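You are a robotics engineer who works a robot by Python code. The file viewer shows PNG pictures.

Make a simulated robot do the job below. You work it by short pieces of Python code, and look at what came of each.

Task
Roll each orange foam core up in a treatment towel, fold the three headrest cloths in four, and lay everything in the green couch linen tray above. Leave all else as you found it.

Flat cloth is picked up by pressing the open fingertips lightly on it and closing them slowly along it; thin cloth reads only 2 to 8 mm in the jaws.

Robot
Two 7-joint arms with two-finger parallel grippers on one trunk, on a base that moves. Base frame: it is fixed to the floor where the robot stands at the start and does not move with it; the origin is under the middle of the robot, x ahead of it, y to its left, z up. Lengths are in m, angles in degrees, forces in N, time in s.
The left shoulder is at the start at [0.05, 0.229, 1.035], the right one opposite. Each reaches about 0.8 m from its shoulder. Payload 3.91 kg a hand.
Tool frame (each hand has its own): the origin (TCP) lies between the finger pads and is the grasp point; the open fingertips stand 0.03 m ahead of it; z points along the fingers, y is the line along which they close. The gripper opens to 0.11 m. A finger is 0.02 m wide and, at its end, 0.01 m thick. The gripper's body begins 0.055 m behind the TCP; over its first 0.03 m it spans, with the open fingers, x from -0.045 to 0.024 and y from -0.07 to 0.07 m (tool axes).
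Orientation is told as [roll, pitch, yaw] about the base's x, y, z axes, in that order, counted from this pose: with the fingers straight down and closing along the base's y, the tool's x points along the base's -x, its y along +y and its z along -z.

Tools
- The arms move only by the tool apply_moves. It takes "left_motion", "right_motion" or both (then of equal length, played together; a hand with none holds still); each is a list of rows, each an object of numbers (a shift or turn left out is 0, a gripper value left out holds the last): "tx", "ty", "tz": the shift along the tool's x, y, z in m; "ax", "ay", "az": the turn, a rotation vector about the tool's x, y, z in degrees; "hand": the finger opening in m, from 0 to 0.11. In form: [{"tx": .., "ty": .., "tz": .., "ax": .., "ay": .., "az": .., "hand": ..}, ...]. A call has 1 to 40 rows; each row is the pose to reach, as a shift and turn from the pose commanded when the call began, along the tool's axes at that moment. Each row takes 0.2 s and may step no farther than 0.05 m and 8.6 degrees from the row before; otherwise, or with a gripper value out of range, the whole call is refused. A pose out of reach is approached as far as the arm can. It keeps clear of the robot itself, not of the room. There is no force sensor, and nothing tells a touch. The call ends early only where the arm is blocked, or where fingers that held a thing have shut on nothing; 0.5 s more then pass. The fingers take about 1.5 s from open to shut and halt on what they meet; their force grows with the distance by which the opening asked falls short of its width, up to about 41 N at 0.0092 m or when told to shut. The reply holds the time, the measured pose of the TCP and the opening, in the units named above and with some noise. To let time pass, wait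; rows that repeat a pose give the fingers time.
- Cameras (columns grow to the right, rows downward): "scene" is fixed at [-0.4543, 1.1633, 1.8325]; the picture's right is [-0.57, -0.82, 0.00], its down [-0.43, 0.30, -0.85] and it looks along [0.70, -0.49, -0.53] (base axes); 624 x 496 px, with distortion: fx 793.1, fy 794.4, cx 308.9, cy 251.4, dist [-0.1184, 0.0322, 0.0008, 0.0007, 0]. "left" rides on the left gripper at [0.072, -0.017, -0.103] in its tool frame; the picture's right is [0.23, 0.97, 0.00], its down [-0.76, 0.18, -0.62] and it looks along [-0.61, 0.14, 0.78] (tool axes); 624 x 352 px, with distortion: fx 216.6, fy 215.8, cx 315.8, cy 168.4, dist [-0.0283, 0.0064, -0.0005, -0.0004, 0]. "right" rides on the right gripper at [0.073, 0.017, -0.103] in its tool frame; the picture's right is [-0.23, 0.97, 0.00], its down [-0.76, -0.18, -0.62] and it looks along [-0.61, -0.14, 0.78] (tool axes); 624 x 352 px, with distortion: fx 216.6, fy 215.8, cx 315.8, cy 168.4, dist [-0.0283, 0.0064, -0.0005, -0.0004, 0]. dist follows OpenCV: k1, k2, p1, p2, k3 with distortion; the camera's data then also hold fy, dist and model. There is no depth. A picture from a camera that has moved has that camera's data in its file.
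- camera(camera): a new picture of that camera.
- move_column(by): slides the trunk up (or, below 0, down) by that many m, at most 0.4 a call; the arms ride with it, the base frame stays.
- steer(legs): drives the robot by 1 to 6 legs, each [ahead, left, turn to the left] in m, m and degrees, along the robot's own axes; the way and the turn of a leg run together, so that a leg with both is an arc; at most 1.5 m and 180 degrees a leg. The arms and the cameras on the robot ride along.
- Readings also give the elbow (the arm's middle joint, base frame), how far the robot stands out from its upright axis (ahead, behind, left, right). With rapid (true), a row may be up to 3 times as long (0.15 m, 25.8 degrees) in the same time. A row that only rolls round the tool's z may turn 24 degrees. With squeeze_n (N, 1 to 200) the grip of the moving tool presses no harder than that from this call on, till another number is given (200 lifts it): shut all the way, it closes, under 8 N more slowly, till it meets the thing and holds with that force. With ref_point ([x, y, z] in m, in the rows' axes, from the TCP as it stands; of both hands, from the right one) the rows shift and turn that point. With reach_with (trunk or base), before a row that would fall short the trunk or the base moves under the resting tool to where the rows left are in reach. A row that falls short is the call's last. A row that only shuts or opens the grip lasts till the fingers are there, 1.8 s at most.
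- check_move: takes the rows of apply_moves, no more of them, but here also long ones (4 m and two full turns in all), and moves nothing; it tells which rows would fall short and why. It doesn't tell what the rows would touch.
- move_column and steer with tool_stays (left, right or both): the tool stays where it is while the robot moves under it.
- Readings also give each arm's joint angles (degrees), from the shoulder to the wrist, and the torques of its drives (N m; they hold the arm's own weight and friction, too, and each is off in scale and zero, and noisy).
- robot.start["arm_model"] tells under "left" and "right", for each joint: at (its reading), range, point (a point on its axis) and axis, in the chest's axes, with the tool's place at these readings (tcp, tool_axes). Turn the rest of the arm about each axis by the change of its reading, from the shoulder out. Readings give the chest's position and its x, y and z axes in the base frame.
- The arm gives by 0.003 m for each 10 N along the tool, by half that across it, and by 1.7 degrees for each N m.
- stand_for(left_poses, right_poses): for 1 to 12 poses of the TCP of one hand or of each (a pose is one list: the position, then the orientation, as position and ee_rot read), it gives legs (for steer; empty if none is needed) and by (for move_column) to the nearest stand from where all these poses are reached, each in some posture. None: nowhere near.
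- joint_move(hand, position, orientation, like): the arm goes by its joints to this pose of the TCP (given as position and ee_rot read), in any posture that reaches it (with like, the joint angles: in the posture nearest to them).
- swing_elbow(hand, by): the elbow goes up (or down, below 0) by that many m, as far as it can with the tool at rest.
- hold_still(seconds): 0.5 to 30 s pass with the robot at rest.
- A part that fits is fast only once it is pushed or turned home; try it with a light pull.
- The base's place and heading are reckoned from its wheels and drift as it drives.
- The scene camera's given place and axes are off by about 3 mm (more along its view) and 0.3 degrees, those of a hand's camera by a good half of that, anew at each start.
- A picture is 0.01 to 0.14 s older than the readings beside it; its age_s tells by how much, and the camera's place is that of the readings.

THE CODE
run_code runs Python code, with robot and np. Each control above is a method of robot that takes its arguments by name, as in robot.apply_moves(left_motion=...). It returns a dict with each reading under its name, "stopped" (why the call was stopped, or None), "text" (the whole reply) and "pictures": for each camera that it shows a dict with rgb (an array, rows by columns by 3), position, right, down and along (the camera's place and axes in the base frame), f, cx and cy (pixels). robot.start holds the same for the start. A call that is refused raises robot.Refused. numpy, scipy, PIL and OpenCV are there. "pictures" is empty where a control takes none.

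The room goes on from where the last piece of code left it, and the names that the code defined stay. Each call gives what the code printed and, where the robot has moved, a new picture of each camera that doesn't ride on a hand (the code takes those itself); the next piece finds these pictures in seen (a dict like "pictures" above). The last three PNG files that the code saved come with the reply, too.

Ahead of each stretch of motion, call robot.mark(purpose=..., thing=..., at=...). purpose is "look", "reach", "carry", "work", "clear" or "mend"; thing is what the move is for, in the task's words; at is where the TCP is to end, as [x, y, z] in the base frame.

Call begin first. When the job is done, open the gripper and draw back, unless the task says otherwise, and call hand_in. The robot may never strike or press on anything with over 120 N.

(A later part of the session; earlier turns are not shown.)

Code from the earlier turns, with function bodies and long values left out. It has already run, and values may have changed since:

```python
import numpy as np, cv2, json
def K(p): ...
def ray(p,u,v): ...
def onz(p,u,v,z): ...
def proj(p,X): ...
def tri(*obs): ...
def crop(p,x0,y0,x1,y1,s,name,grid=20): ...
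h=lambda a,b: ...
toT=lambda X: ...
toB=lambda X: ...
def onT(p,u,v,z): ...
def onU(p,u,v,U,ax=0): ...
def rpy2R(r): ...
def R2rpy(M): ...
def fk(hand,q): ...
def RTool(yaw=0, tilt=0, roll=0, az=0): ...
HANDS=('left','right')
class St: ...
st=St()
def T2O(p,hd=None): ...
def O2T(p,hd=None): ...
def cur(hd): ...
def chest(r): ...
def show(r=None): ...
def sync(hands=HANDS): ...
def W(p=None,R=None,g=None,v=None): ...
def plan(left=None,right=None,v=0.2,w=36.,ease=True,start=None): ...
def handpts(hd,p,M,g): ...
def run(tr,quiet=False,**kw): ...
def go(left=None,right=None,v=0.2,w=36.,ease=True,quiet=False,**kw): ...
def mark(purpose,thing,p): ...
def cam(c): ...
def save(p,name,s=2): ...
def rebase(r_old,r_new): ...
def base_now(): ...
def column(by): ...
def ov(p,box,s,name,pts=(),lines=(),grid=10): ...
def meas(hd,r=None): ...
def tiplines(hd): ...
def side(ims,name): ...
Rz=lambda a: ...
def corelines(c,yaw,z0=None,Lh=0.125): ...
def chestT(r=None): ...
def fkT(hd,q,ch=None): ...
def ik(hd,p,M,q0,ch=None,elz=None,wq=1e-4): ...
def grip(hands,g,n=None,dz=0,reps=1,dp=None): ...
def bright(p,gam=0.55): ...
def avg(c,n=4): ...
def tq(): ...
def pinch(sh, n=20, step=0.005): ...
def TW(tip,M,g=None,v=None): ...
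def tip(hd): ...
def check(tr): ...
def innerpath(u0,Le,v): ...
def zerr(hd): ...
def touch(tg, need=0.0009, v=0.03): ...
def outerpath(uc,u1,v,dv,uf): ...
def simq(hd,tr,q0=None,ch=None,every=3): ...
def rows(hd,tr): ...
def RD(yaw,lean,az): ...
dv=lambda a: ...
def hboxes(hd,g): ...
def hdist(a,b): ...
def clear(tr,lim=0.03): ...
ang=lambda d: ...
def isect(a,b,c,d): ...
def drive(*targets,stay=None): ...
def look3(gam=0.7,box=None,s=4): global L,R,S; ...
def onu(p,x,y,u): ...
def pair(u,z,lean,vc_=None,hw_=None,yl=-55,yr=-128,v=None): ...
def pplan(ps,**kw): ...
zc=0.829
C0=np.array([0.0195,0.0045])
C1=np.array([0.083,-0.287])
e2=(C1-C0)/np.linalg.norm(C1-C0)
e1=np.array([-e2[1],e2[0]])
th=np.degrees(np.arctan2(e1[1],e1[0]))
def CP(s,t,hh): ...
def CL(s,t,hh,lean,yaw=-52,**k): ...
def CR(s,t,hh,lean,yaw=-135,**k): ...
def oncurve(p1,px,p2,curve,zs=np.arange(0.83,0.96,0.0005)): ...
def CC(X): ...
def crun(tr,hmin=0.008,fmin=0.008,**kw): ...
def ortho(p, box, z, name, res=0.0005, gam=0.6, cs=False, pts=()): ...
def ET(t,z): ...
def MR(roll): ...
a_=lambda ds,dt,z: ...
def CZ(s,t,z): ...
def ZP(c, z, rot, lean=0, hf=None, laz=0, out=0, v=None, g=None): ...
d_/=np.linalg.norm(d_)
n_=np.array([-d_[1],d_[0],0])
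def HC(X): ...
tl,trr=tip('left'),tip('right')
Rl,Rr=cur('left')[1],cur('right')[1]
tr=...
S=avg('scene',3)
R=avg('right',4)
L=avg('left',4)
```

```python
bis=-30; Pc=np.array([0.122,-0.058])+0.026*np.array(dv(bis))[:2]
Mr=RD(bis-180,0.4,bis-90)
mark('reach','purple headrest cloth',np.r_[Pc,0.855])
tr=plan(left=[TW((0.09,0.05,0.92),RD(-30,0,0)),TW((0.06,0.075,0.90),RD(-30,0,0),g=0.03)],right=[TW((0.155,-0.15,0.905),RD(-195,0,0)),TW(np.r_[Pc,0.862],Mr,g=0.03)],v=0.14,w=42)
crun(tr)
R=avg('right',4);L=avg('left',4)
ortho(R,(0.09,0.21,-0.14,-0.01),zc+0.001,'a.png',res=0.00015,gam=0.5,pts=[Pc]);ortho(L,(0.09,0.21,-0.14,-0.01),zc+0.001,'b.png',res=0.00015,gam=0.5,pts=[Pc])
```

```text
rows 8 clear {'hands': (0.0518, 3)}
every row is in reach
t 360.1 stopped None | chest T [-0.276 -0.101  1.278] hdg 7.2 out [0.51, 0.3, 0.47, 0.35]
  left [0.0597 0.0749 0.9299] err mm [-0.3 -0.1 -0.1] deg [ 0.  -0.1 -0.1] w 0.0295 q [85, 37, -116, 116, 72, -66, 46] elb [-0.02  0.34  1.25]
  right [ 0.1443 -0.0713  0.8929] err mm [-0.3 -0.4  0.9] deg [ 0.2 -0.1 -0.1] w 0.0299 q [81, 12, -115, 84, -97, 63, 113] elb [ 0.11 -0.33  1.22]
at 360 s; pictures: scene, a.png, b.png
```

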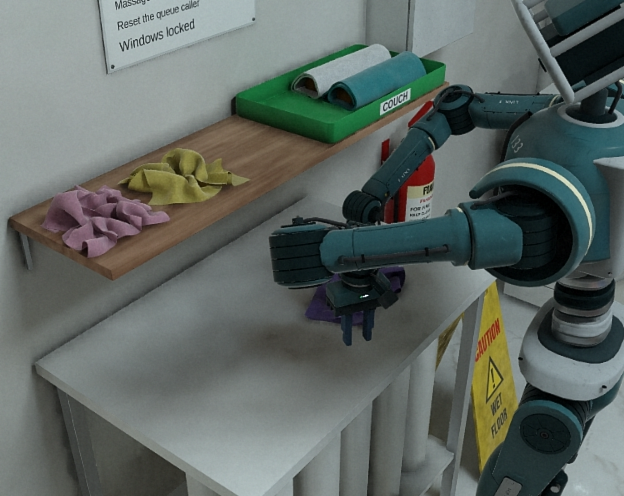

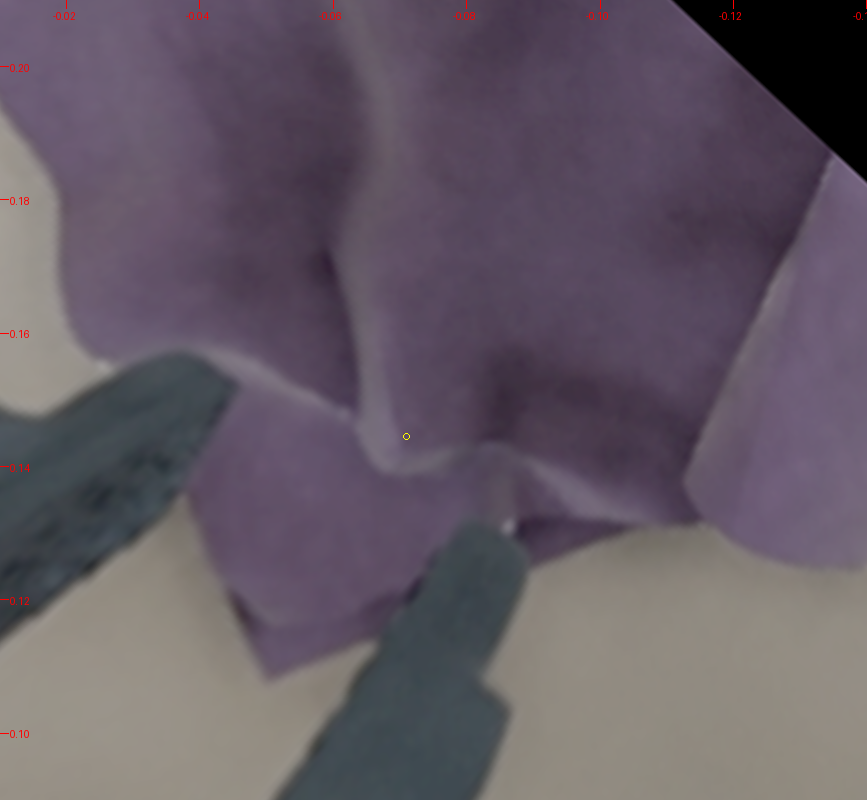

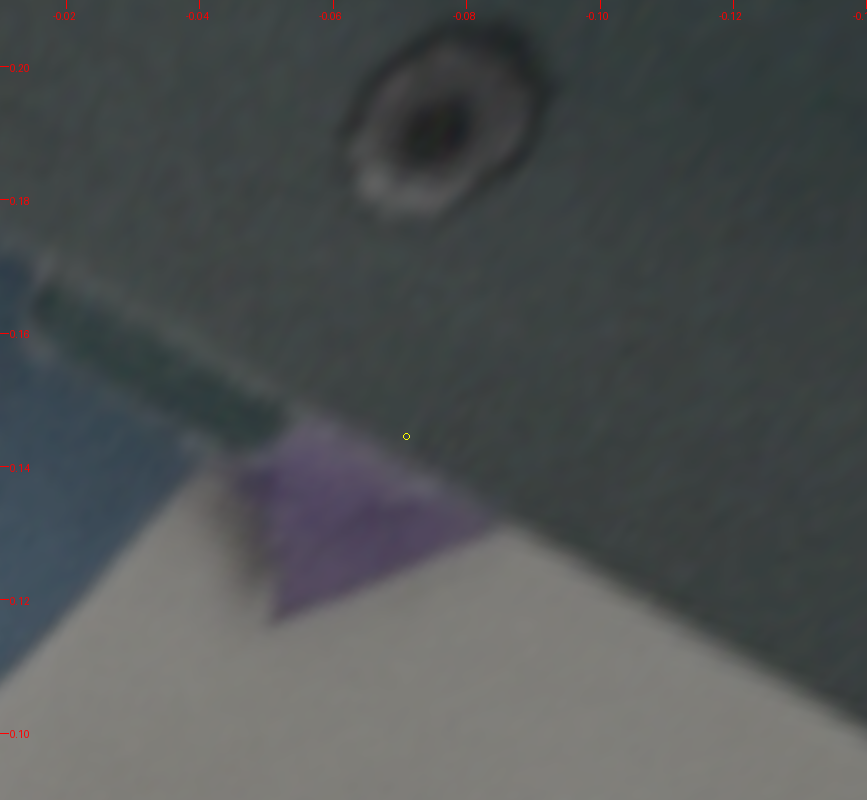

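```python
bis=-20; Pc=np.array([0.134,-0.0605]); Mr=RD(bis-180,0.4,bis-90)
go(right=[TW(np.r_[Pc,0.838],Mr,g=0.026,v=0.06),TW(np.r_[Pc,0.8215],Mr,v=0.03)],quiet=True)
print('press',round(zerr('right')*1000,1),meas('right')[0].round(4))
pinch({'right':np.r_[np.array(dv(bis-90))[:2]*0.0066,0]},n=20,step=0.0053)
if st.r['right_grip_width']>0.0012:
    mark('work','purple headrest cloth',(0.2,-0.165,0.93))
    t0=tip('right')
    tr=plan(left=[W(),W(),TW((0.105,-0.02,0.885),RD(-30,0,0))],right=[TW(t0+[0,0,0.02],Mr,v=0.05),TW((0.165,-0.115,0.89),RD(-200,0,0)),TW((0.205,-0.165,0.90),RD(-200,0,0))],v=0.1)
    crun(tr)
S=avg('scene',3);R=avg('right',3);L=avg('left',4)
save(bright(R,0.55),'a.png');ortho(L,(0.07,0.25,-0.18,0.02),zc+0.001,'b.png',res=0.00022,gam=0.5);ov(bright(S,0.55),(300,235,420,335),9,'c.png')
```

```text
press 4.2 [ 0.1346 -0.0598  0.8557]
t 363.4 stopped None | chest T [-0.277 -0.101  1.278] hdg 7.2 out [0.5, 0.3, 0.47, 0.34]
  left [0.0597 0.0749 0.9302] err mm [-0.3 -0.1  0.2] deg [ 0.  -0.1 -0.1] w 0.0295 q [85, 37, -116, 116, 72, -66, 46] elb [-0.02  0.34  1.25]
  right [ 0.1323 -0.0648  0.8558] err mm [0.5 1.7 4.3] deg [ 0.4 -0.5  0. ] w 0.0014 q [77, 10, -117, 81, -100, 60, 105] elb [ 0.1  -0.32  1.2 ]
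rows 13 clear {('right', 'tip', 'table'): (-0.0032, 0), ('right', 'fing', 'table'): (0.0267, 0), 'hands': (0.0313, 1)}
every row is in reach
t 366.5 stopped None | chest T [-0.276 -0.101  1.278] hdg 7.2 out [0.56, 0.3, 0.37, 0.43]
  left [ 0.1045 -0.0201  0.915 ] err mm [-0.5 -0.1 -0. ] deg [-0.   0.1 -0.1] w 0.0295 q [81, 18, -111, 99, 77, -68, 48] elb [0.03 0.25 1.22]
  right [ 0.2049 -0.1656  0.9309] err mm [-0.1 -0.6  0.9] deg [ 0.2 -0.4  0. ] w 0.0014 q [86, 27, -114, 86, -92, 63, 88] elb [ 0.1  -0.41  1.25]
at 367 s; pictures: scene, a.png, b.png, c.png
```

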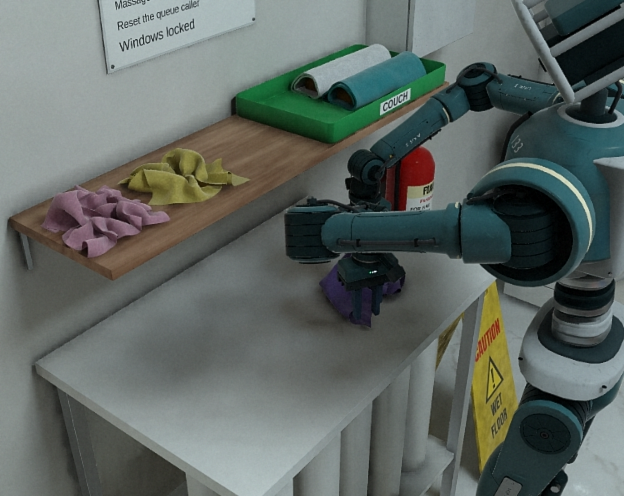

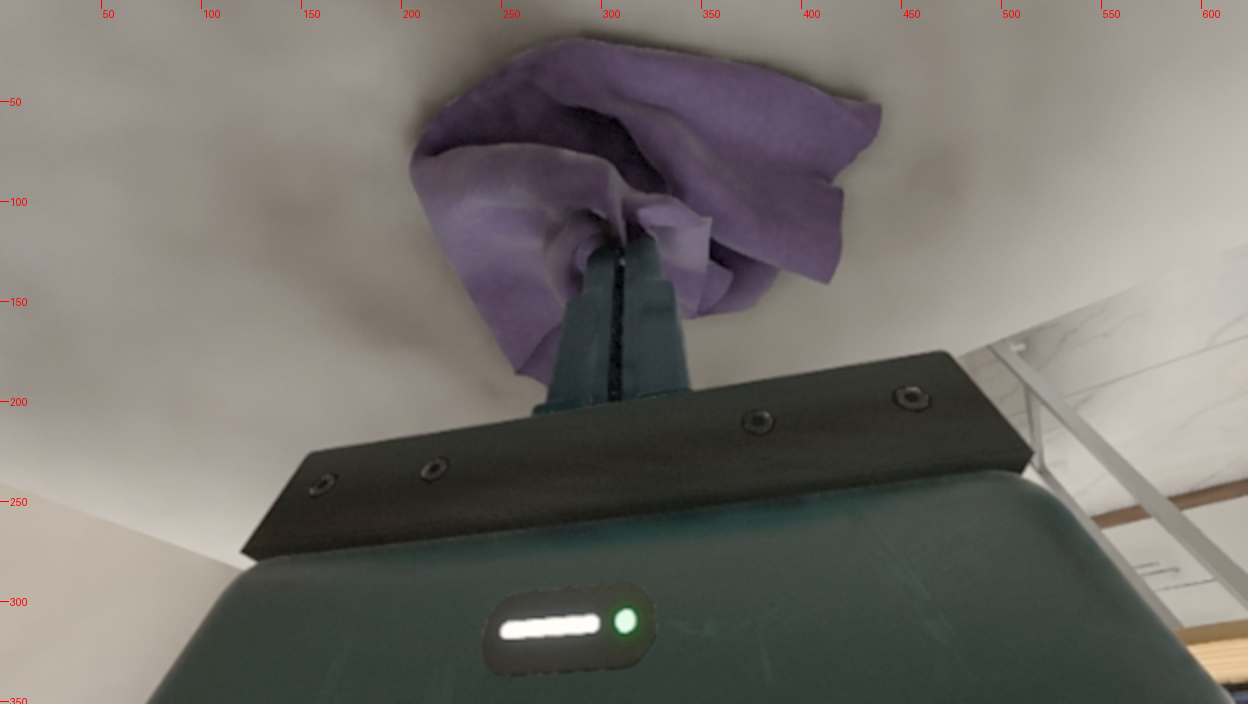

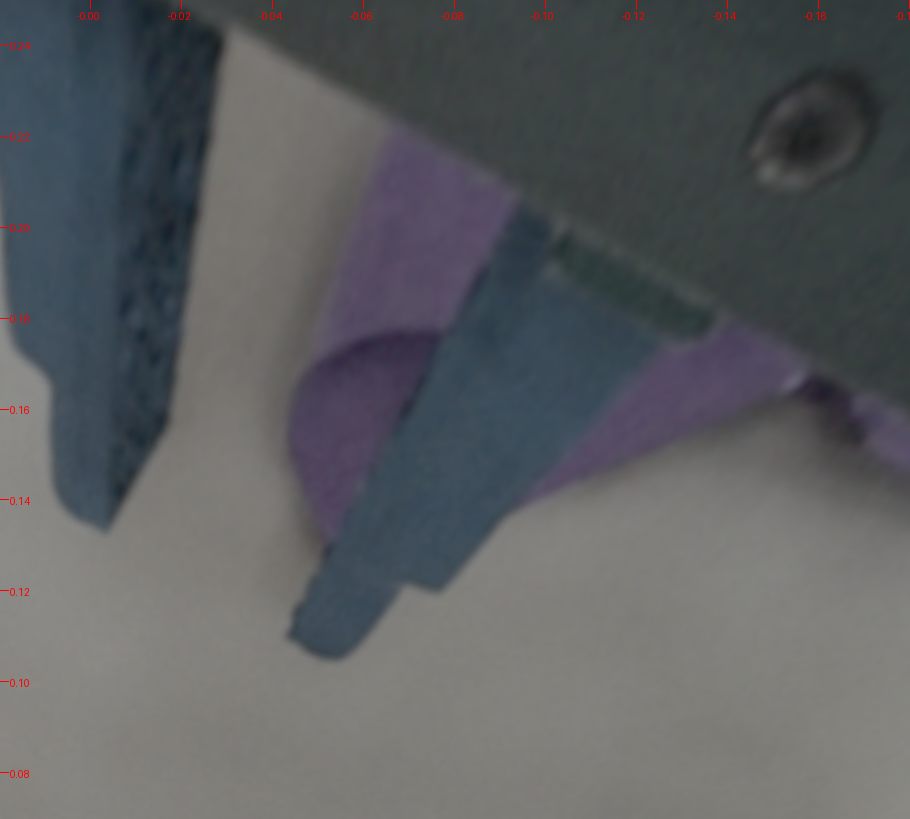

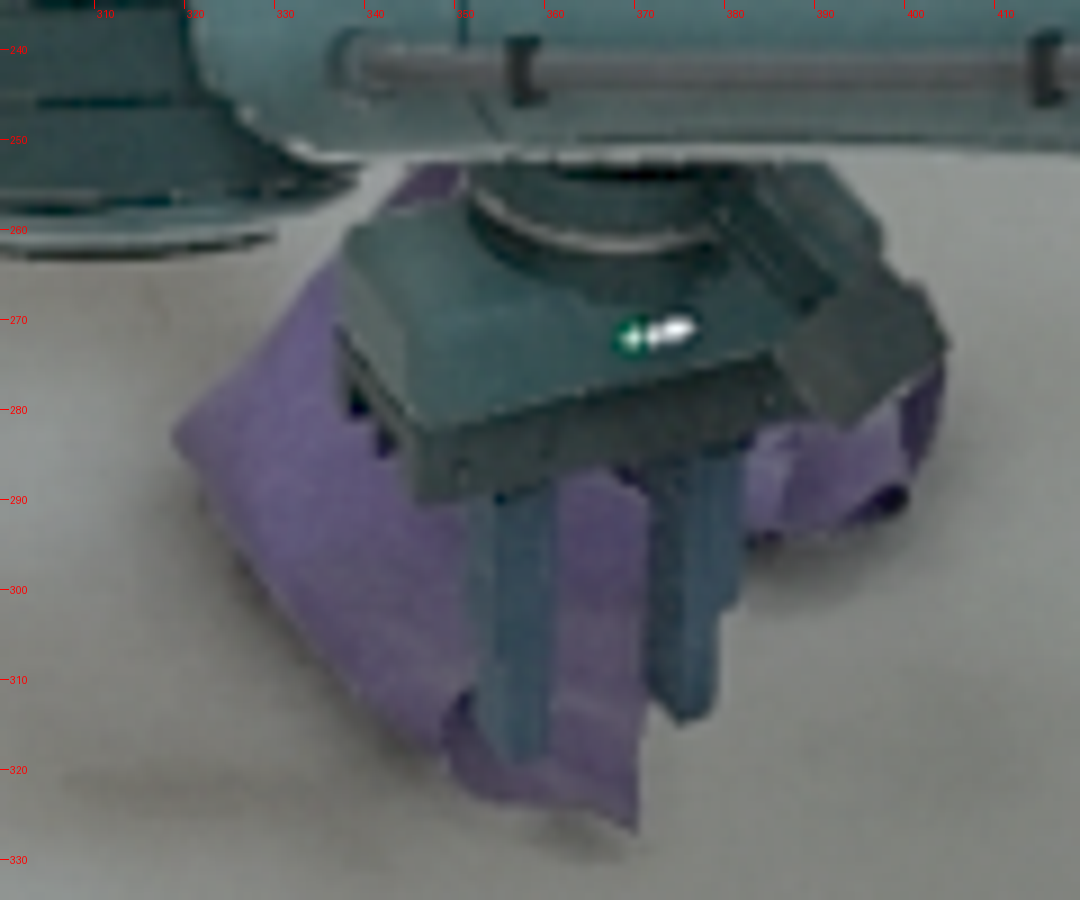

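```python
print(onz(S,370,327,zc+0.004).round(3))
bis=-22; Pc=np.array([0.141,-0.066]); Ml=RD(bis,0,0)
mark('reach','purple headrest cloth',np.r_[Pc,0.856])
crun(plan(left=[TW(np.r_[Pc-[0.006,-0.004],0.852],Ml,g=0.028)],v=0.08),quiet=True)
L=avg('left',4);ortho(L,(0.09,0.21,-0.14,-0.01),zc+0.002,'b.png',res=0.00015,gam=0.5,pts=[Pc])
```

```text
[ 0.107 -0.052  0.833]
rows 5 clear {('left', 'tip', 'table'): (0.023, 4), 'hands': (0.0111, 4)}
every row is in reach
at 368 s; pictures: scene, b.png
```

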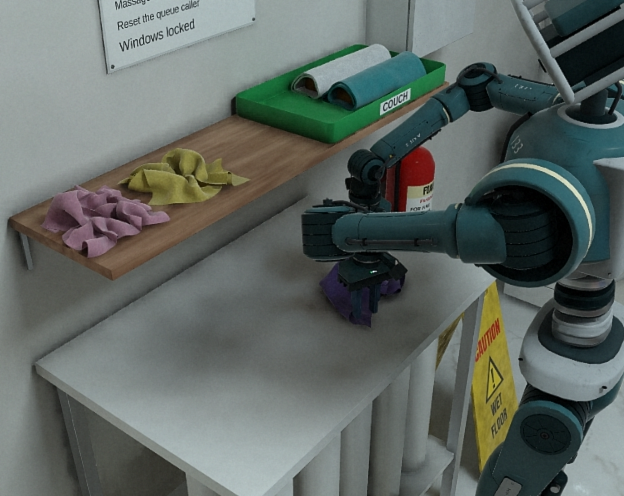

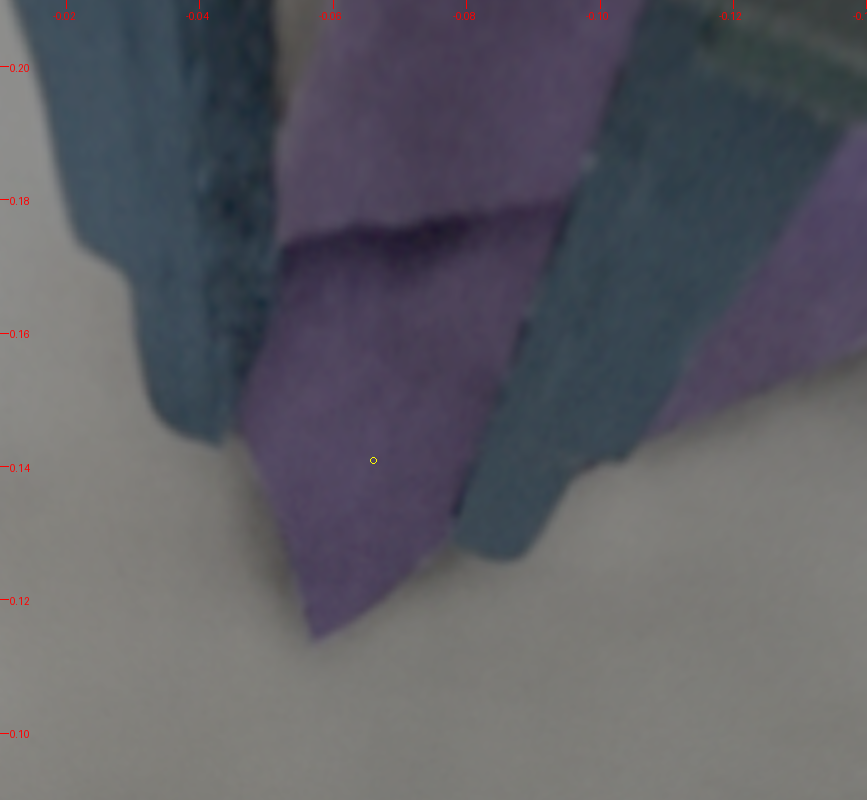

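```python
Pc=np.array([0.1405,-0.0685]); trr=tip('right')
crun(plan(left=[TW(np.r_[Pc,0.84],Ml,v=0.05),TW(np.r_[Pc,0.8228],Ml,v=0.03)],right=[TW(trr+[0.006,-0.008,0],cur('right')[1]),W()]),quiet=True)
print('press',round(zerr('left')*1000,1),meas('left')[0].round(4))
pinch({'left':np.r_[np.array(dv(bis-90))[:2]*0.0075,0]},n=20,step=0.005)
L=avg('left',3); save(bright(L,0.55),'a.png')
```

```text
rows 6 clear {('left', 'tip', 'table'): (-0.0062, 5), ('left', 'fing', 'table'): (0.0238, 5), 'hands': (0.0115, 0)}
every row is in reach
press 3.6 [ 0.1409 -0.0688  0.8564]
t 371.2 stopped None | chest T [-0.277 -0.101  1.277] hdg 7.2 out [0.57, 0.3, 0.3, 0.43]
  left [ 0.1389 -0.0755  0.8565] err mm [ 1.2 -0.   3.7] deg [ 0.3 -0.6 -0.1] w 0.0022 q [72, 4, -111, 77, 76, -65, 50] elb [0.04 0.17 1.18]
  right [ 0.2108 -0.1732  0.9312] err mm [-0.2 -0.2  1.2] deg [ 0.2 -0.4  0. ] w 0.0014 q [86, 28, -114, 86, -92, 64, 86] elb [ 0.1  -0.41  1.25]
at 371 s; pictures: scene, a.png
```

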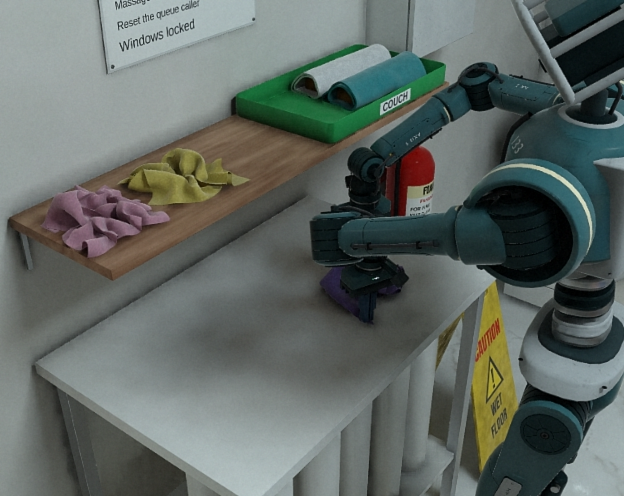

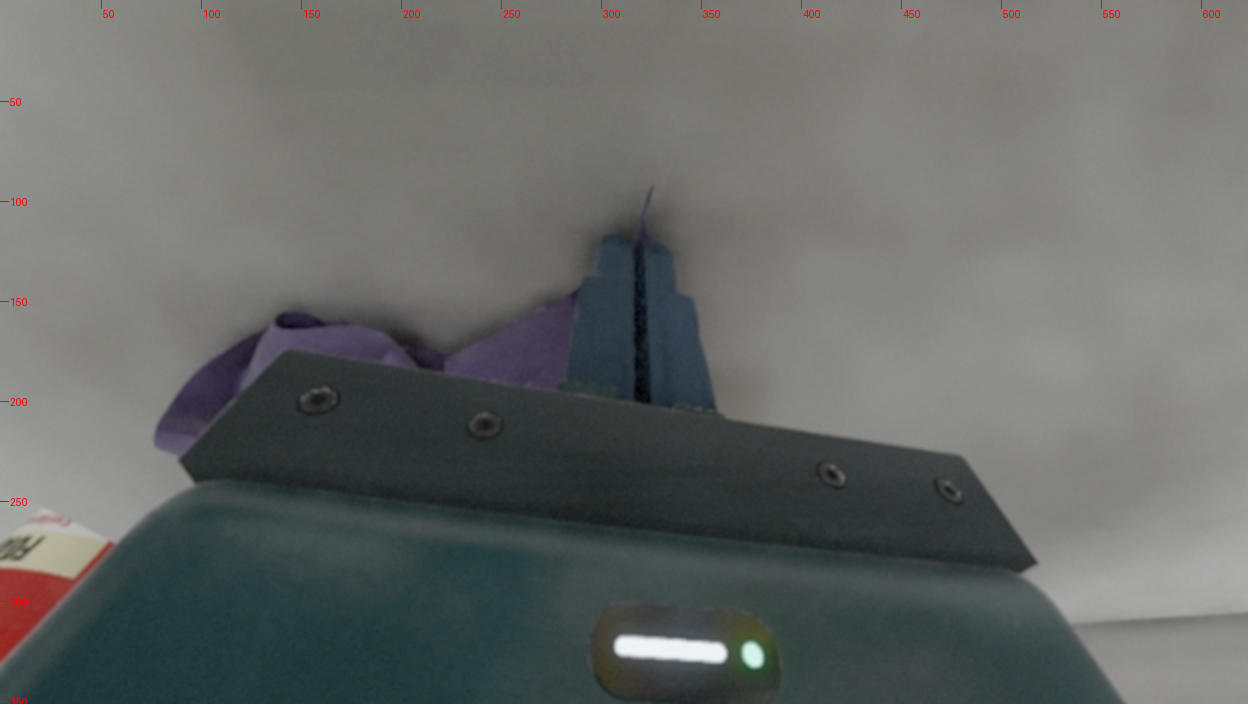

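```python
vc=-0.085; hw=0.115
tl=tip('left')
tr=plan(left=[TW(tl+[-0.004,0.006,0.025],Ml,v=0.05),TW((0.10,-0.01,0.95),RD(-55,0,0)),TW((0.05,vc+hw-0.005,1.10),RD(-100,-8,0)),TW((-0.03,vc+hw,1.155),RD(-118,-20,0))],
        right=[W(),TW((0.165,-0.195,0.96),RD(-178,0,0)),TW((0.08,vc-hw,1.11),RD(-145,-8,0)),TW((-0.03,vc-hw,1.155),RD(-130,-20,0))],v=0.14,w=40)
mark('work','purple headrest cloth',tr['right'][-1][0])
crun(tr)
look3(0.55,box=(330,150,530,400),s=4)
```

```text
rows 19 clear {('left', 'tip', 'table'): (-0.0035, 0), ('left', 'fing', 'table'): (0.0265, 0), 'hands': (0.0143, 1)}
every row is in reach
t 375.6 stopped None | chest T [-0.276 -0.101  1.279] hdg 7.2 out [0.38, 0.3, 0.45, 0.5]
  left [-0.0196  0.0304  1.1836] err mm [0.2 0.4 0.4] deg [0.2 0.2 0.2] w 0.0022 q [104, 35, -88, 122, 125, -95, -35] elb [-0.02  0.32  1.35]
  right [-0.0204 -0.2019  1.1832] err mm [-0.6 -1.9  0. ] deg [ 0.2 -0.  -0.2] w 0.0014 q [112, 46, -96, 130, -52, 88, 39] elb [ 0.04 -0.5   1.36]
at 376 s; pictures: scene, a.png, b.png, c.png
```

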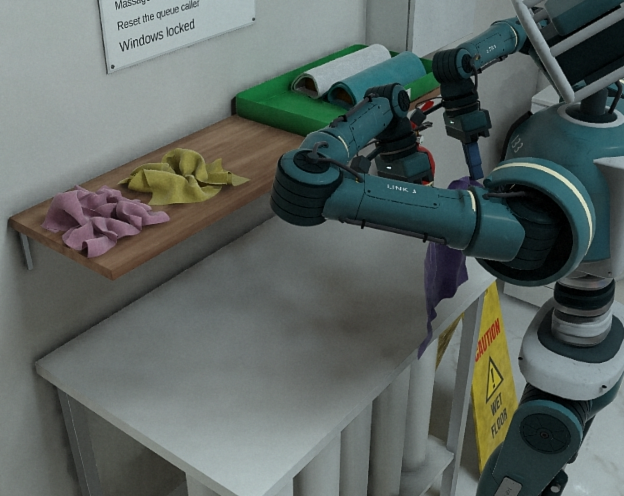

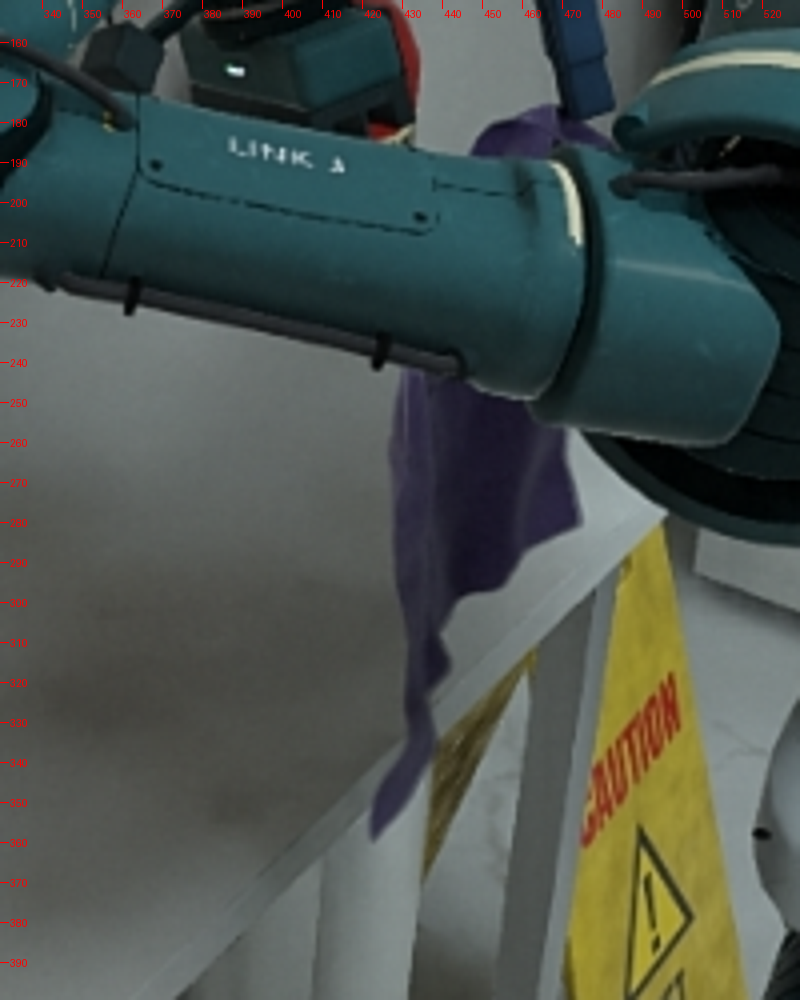

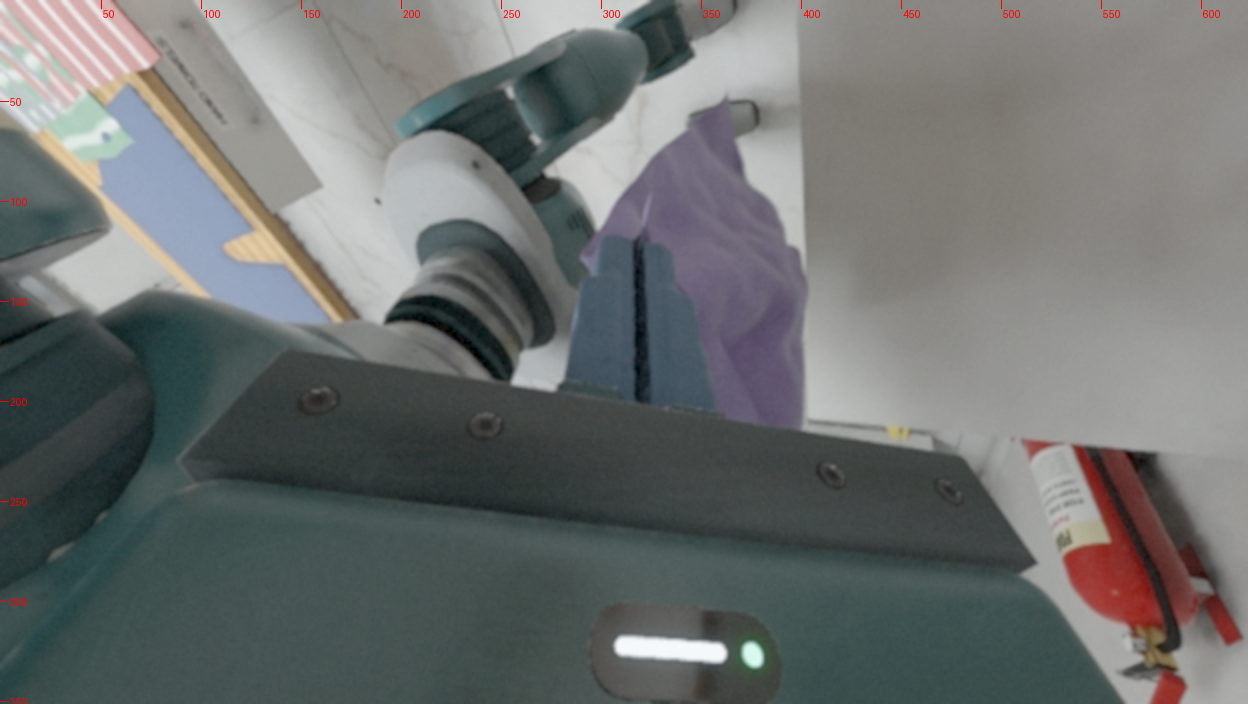

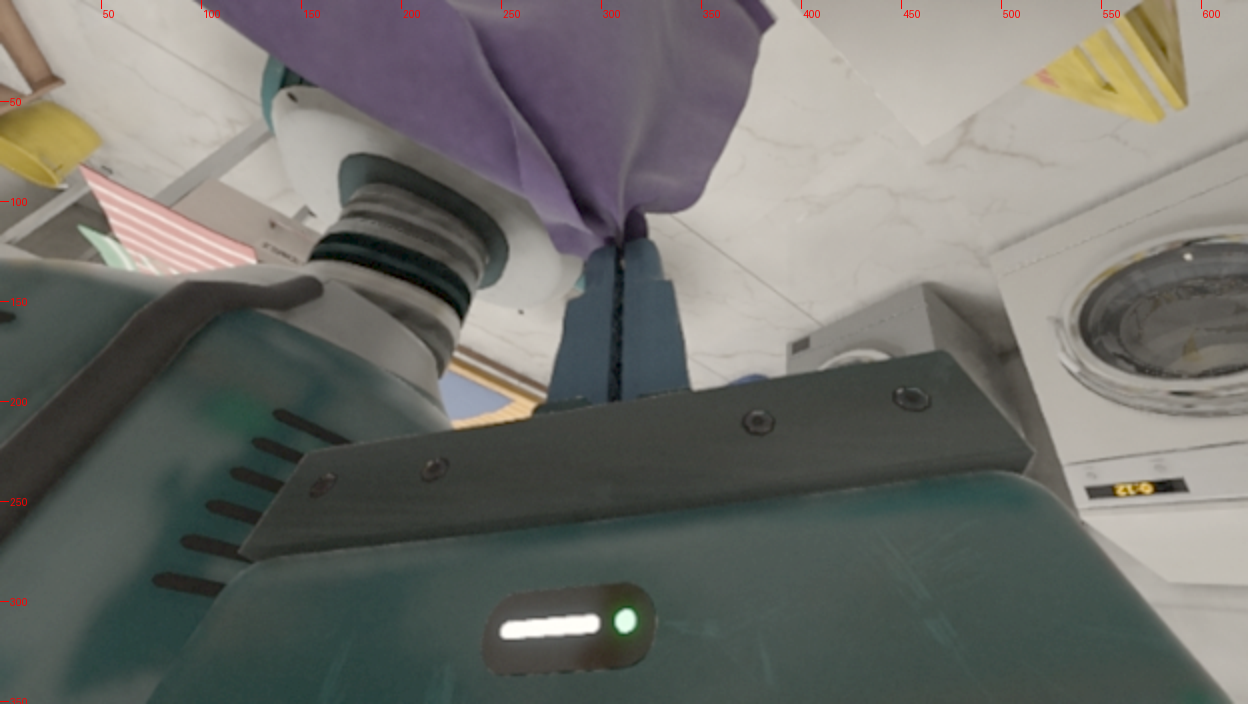

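```python
print(tri((S,422.5,359.5),(L,363,48)), tri((S,474.5,280),(R,387,10)))
for px in [(442,316),(443,298),(455,295),(461,286)]: print(px,[onu(S,*px,u).round(3).tolist() for u in (-0.05,-0.03,-0.01)])
ov(bright(R,0.5),(220,0,400,150),6,'a.png'); ov(bright(S,0.5),(415,240,490,365),8,'b.png')
```

```text
(array([-0.0525,  0.0164,  0.8694]), [0.0035, 0.0035]) (array([-0.0153, -0.2486,  0.893 ]), [0.009, 0.009])
(442, 316) [[-0.05, -0.059, 0.927], [-0.03, -0.1, 0.894], [-0.01, -0.142, 0.861]]
(443, 298) [[-0.05, -0.054, 0.972], [-0.03, -0.096, 0.94], [-0.01, -0.137, 0.909]]
(455, 295) [[-0.05, -0.106, 0.95], [-0.03, -0.149, 0.918], [-0.01, -0.192, 0.886]]
(461, 286) [[-0.05, -0.128, 0.959], [-0.03, -0.172, 0.927], [-0.01, -0.216, 0.895]]
at 376 s; pictures: a.png, b.png
```

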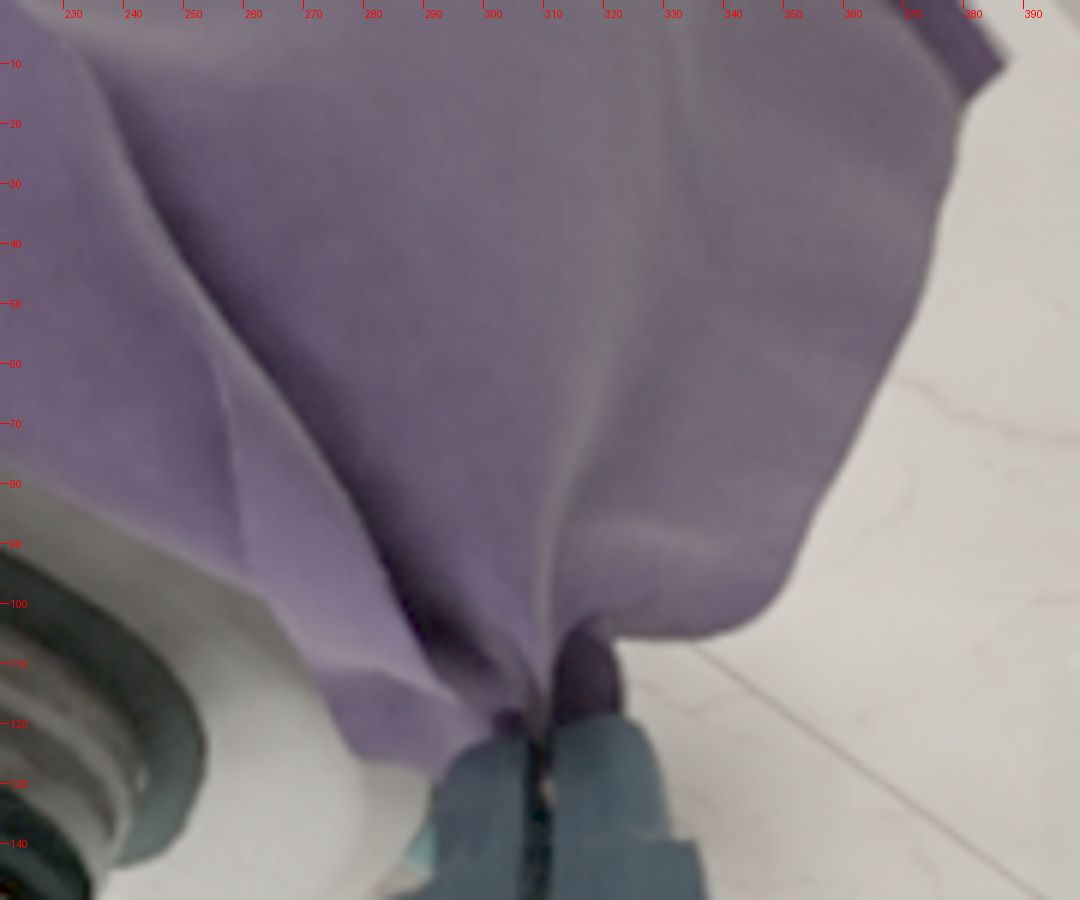

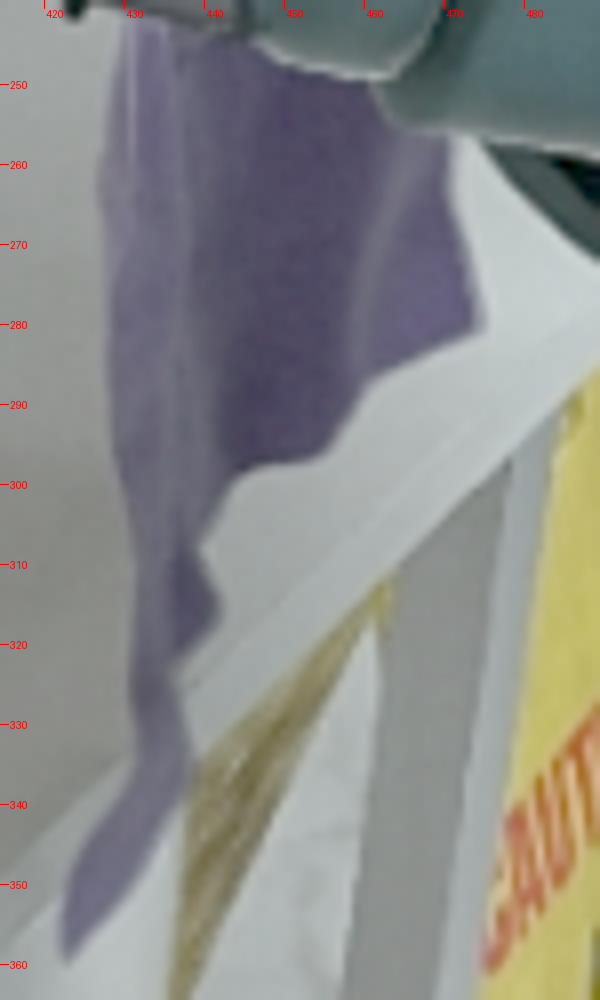

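```python
hw=0.124
def pair2(u,z,lean,du=0,dz=0,yl=-118,yr=-130,v=None,ll=None):
    return TW((u,vc+hw,z),RD(yl,lean if ll is None else ll,0),v=v),TW((u+du,vc-hw,z+dz),RD(yr,lean,0),v=v)
tr=pplan([pair2(-0.058,1.13,-29,0,-0.015,v=0.07),pair2(-0.052,1.05,-26,0,-0.03),pair2(0.0,0.985,-14,-0.012,-0.025),pair2(0.10,0.945,2,-0.028,-0.012),pair2(0.25,0.935,20,-0.03,-0.008)],v=0.13,w=25)
mark('work','purple headrest cloth',tr['right'][-1][0])
crun(tr)
look3(box=(250,200,500,420),s=4)
```

```text
rows 21 clear {}
every row is in reach
t 380.4 stopped None | chest T [-0.277 -0.101  1.276] hdg 7.2 out [0.56, 0.3, 0.4, 0.48]
  left [0.2395 0.0389 0.9637] err mm [-0.3 -0.1  0.5] deg [ 0.1  0.1 -0.2] w 0.0022 q [84, 24, -107, 90, 65, -62, -50] elb [0.02 0.28 1.24]
  right [ 0.2094 -0.2093  0.9557] err mm [-0.3 -0.3  0.5] deg [ 0.4 -0.1  0.1] w 0.0018 q [91, 38, -119, 106, -120, 59, 38] elb [ 0.08 -0.47  1.27]
at 381 s; pictures: scene, a.png, b.png, c.png
```

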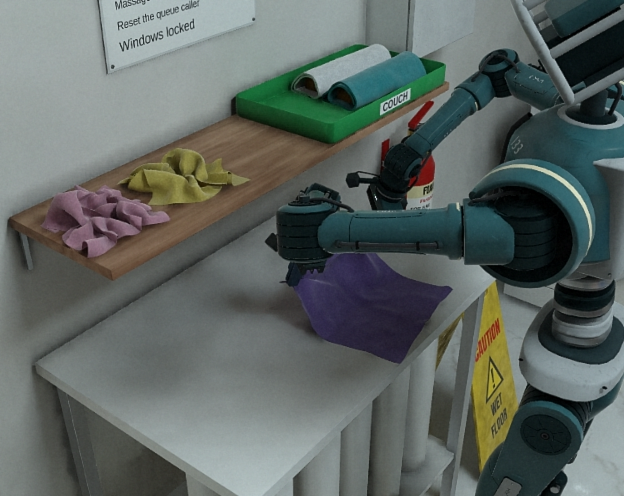

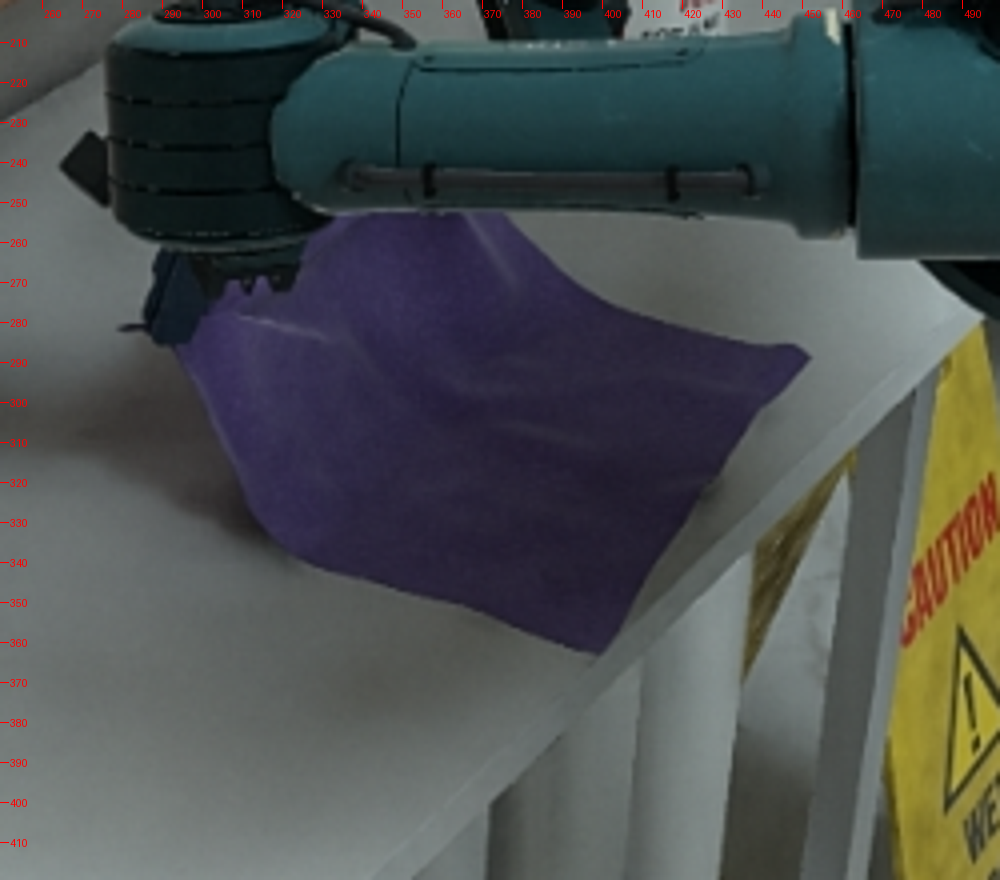

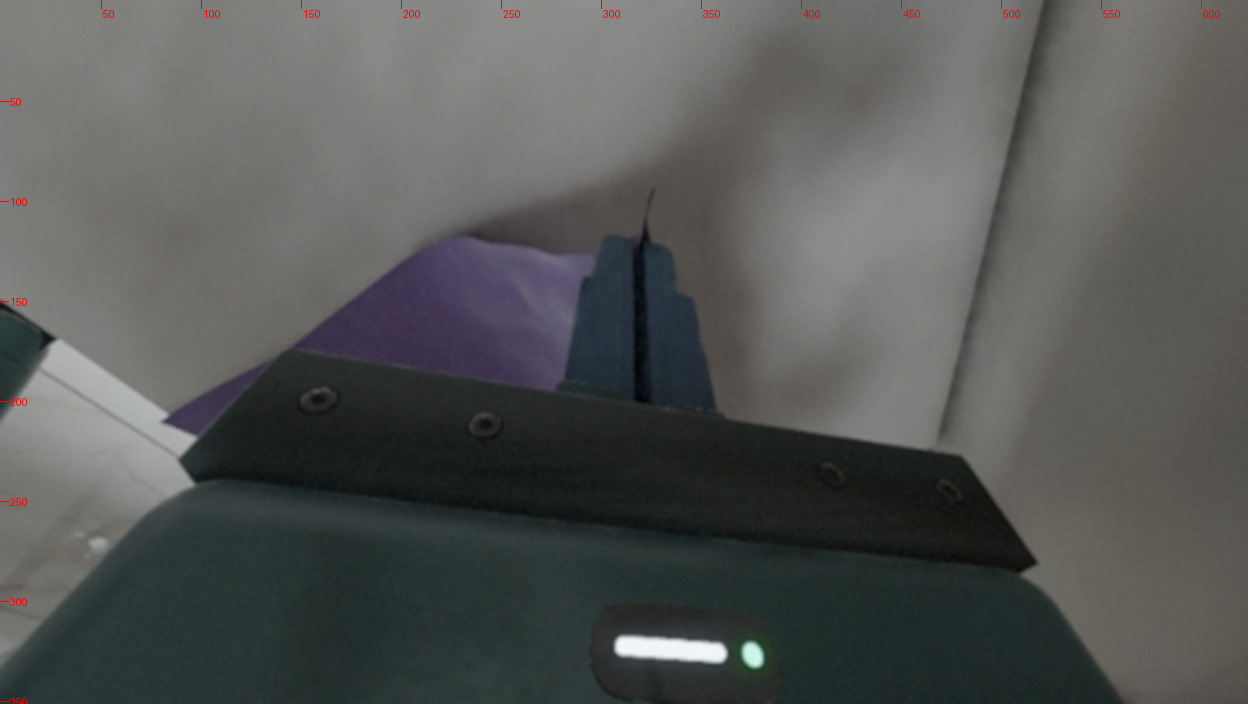

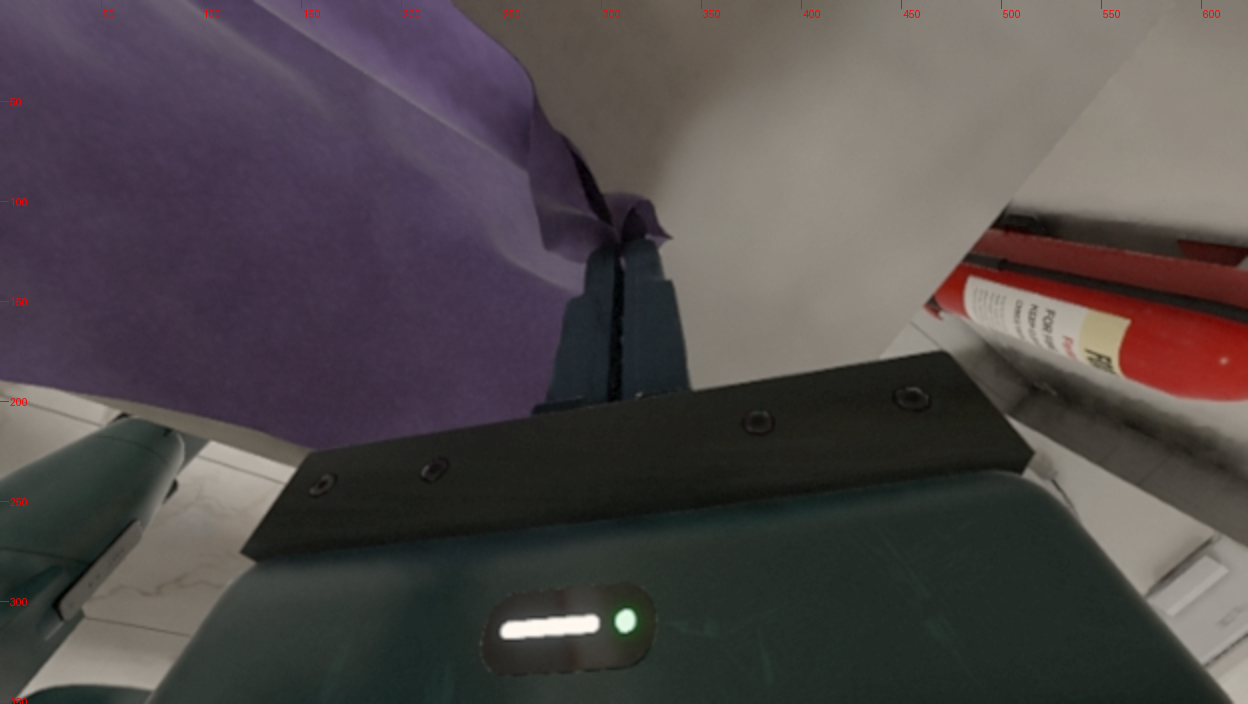

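```python
def setframe(c0,c1):
    global C0,C1,e1,e2,th
    C0=np.array(c0[:2]); C1=np.array(c1[:2]); e2=(C1-C0)/np.linalg.norm(C1-C0); e1=np.array([-e2[1],e2[0]]); th=np.degrees(np.arctan2(e1[1],e1[0])); print('frame',C0.round(3),C1.round(3),round(np.linalg.norm(C1-C0),3),round(th,1))
print(onz(L,81,210,zc).round(3))
setframe(onz(S,399.5,363.5,zc),onz(S,451.5,288.5,zc+0.002))
for px in [(411,343),(428,320),(439,302),(365,351),(330,342),(430,283),(405,276)]: print(px,CC(onz(S,*px,zc)))
for hd in HANDS: print(hd,CC(tip(hd)))
```

```text
[0.003 0.006 0.829]
frame [-0.002  0.007] [ 0.042 -0.283] 0.293 8.7
(411, 343) [0.005 0.071 0.   ]
(428, 320) [0.004 0.16  0.   ]
(439, 302) [0.007 0.233 0.   ]
(365, 351) [0.076 0.003 0.   ]
(330, 342) [ 0.151 -0.005  0.   ]
(430, 283) [0.051 0.293 0.   ]
(405, 276) [0.112 0.292 0.   ]
left [0.254 0.007 0.106]
right [0.187 0.247 0.098]
at 381 s; pictures: none, as the robot has not moved
```

```python
tr=plan(left=[CL(0.175,0.006,0.125,14,yaw=-120),CL(0.11,0.008,0.10,12,yaw=-115),CL(0.07,0.011,0.06,12,yaw=-108),CL(0.05,0.013,0.028,12,yaw=-102)],
        right=[CR(0.15,0.249,0.09,4),CR(0.118,0.252,0.075,-6),CR(0.09,0.256,0.052,-12),CR(0.07,0.258,0.03,-14)],v=0.09,w=25)
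mark('work','purple headrest cloth',tr['right'][-1][0])
crun(tr)
look3(0.55,box=(300,230,470,400),s=6)
```

```text
rows 15 clear {('left', 'tip', 'table'): (0.0255, 14), ('right', 'tip', 'table'): (0.0266, 14)}
every row is in reach
t 384.1 stopped None | chest T [-0.276 -0.101  1.278] hdg 7.2 out [0.5, 0.3, 0.4, 0.48]
  left [ 0.043  -0.0004  0.8868] err mm [-0.2 -1.1  0.5] deg [-0.2 -0.  -0.1] w 0.0022 q [71, 24, -113, 116, 47, -74, 3] elb [-0.    0.28  1.17]
  right [ 0.1126 -0.2361  0.8884] err mm [-0.8  0.2  0.3] deg [ 0.4 -0.  -0.1] w 0.0018 q [82, 38, -119, 97, -88, 65, 11] elb [ 0.07 -0.46  1.23]
at 384 s; pictures: scene, a.png, b.png, c.png
```

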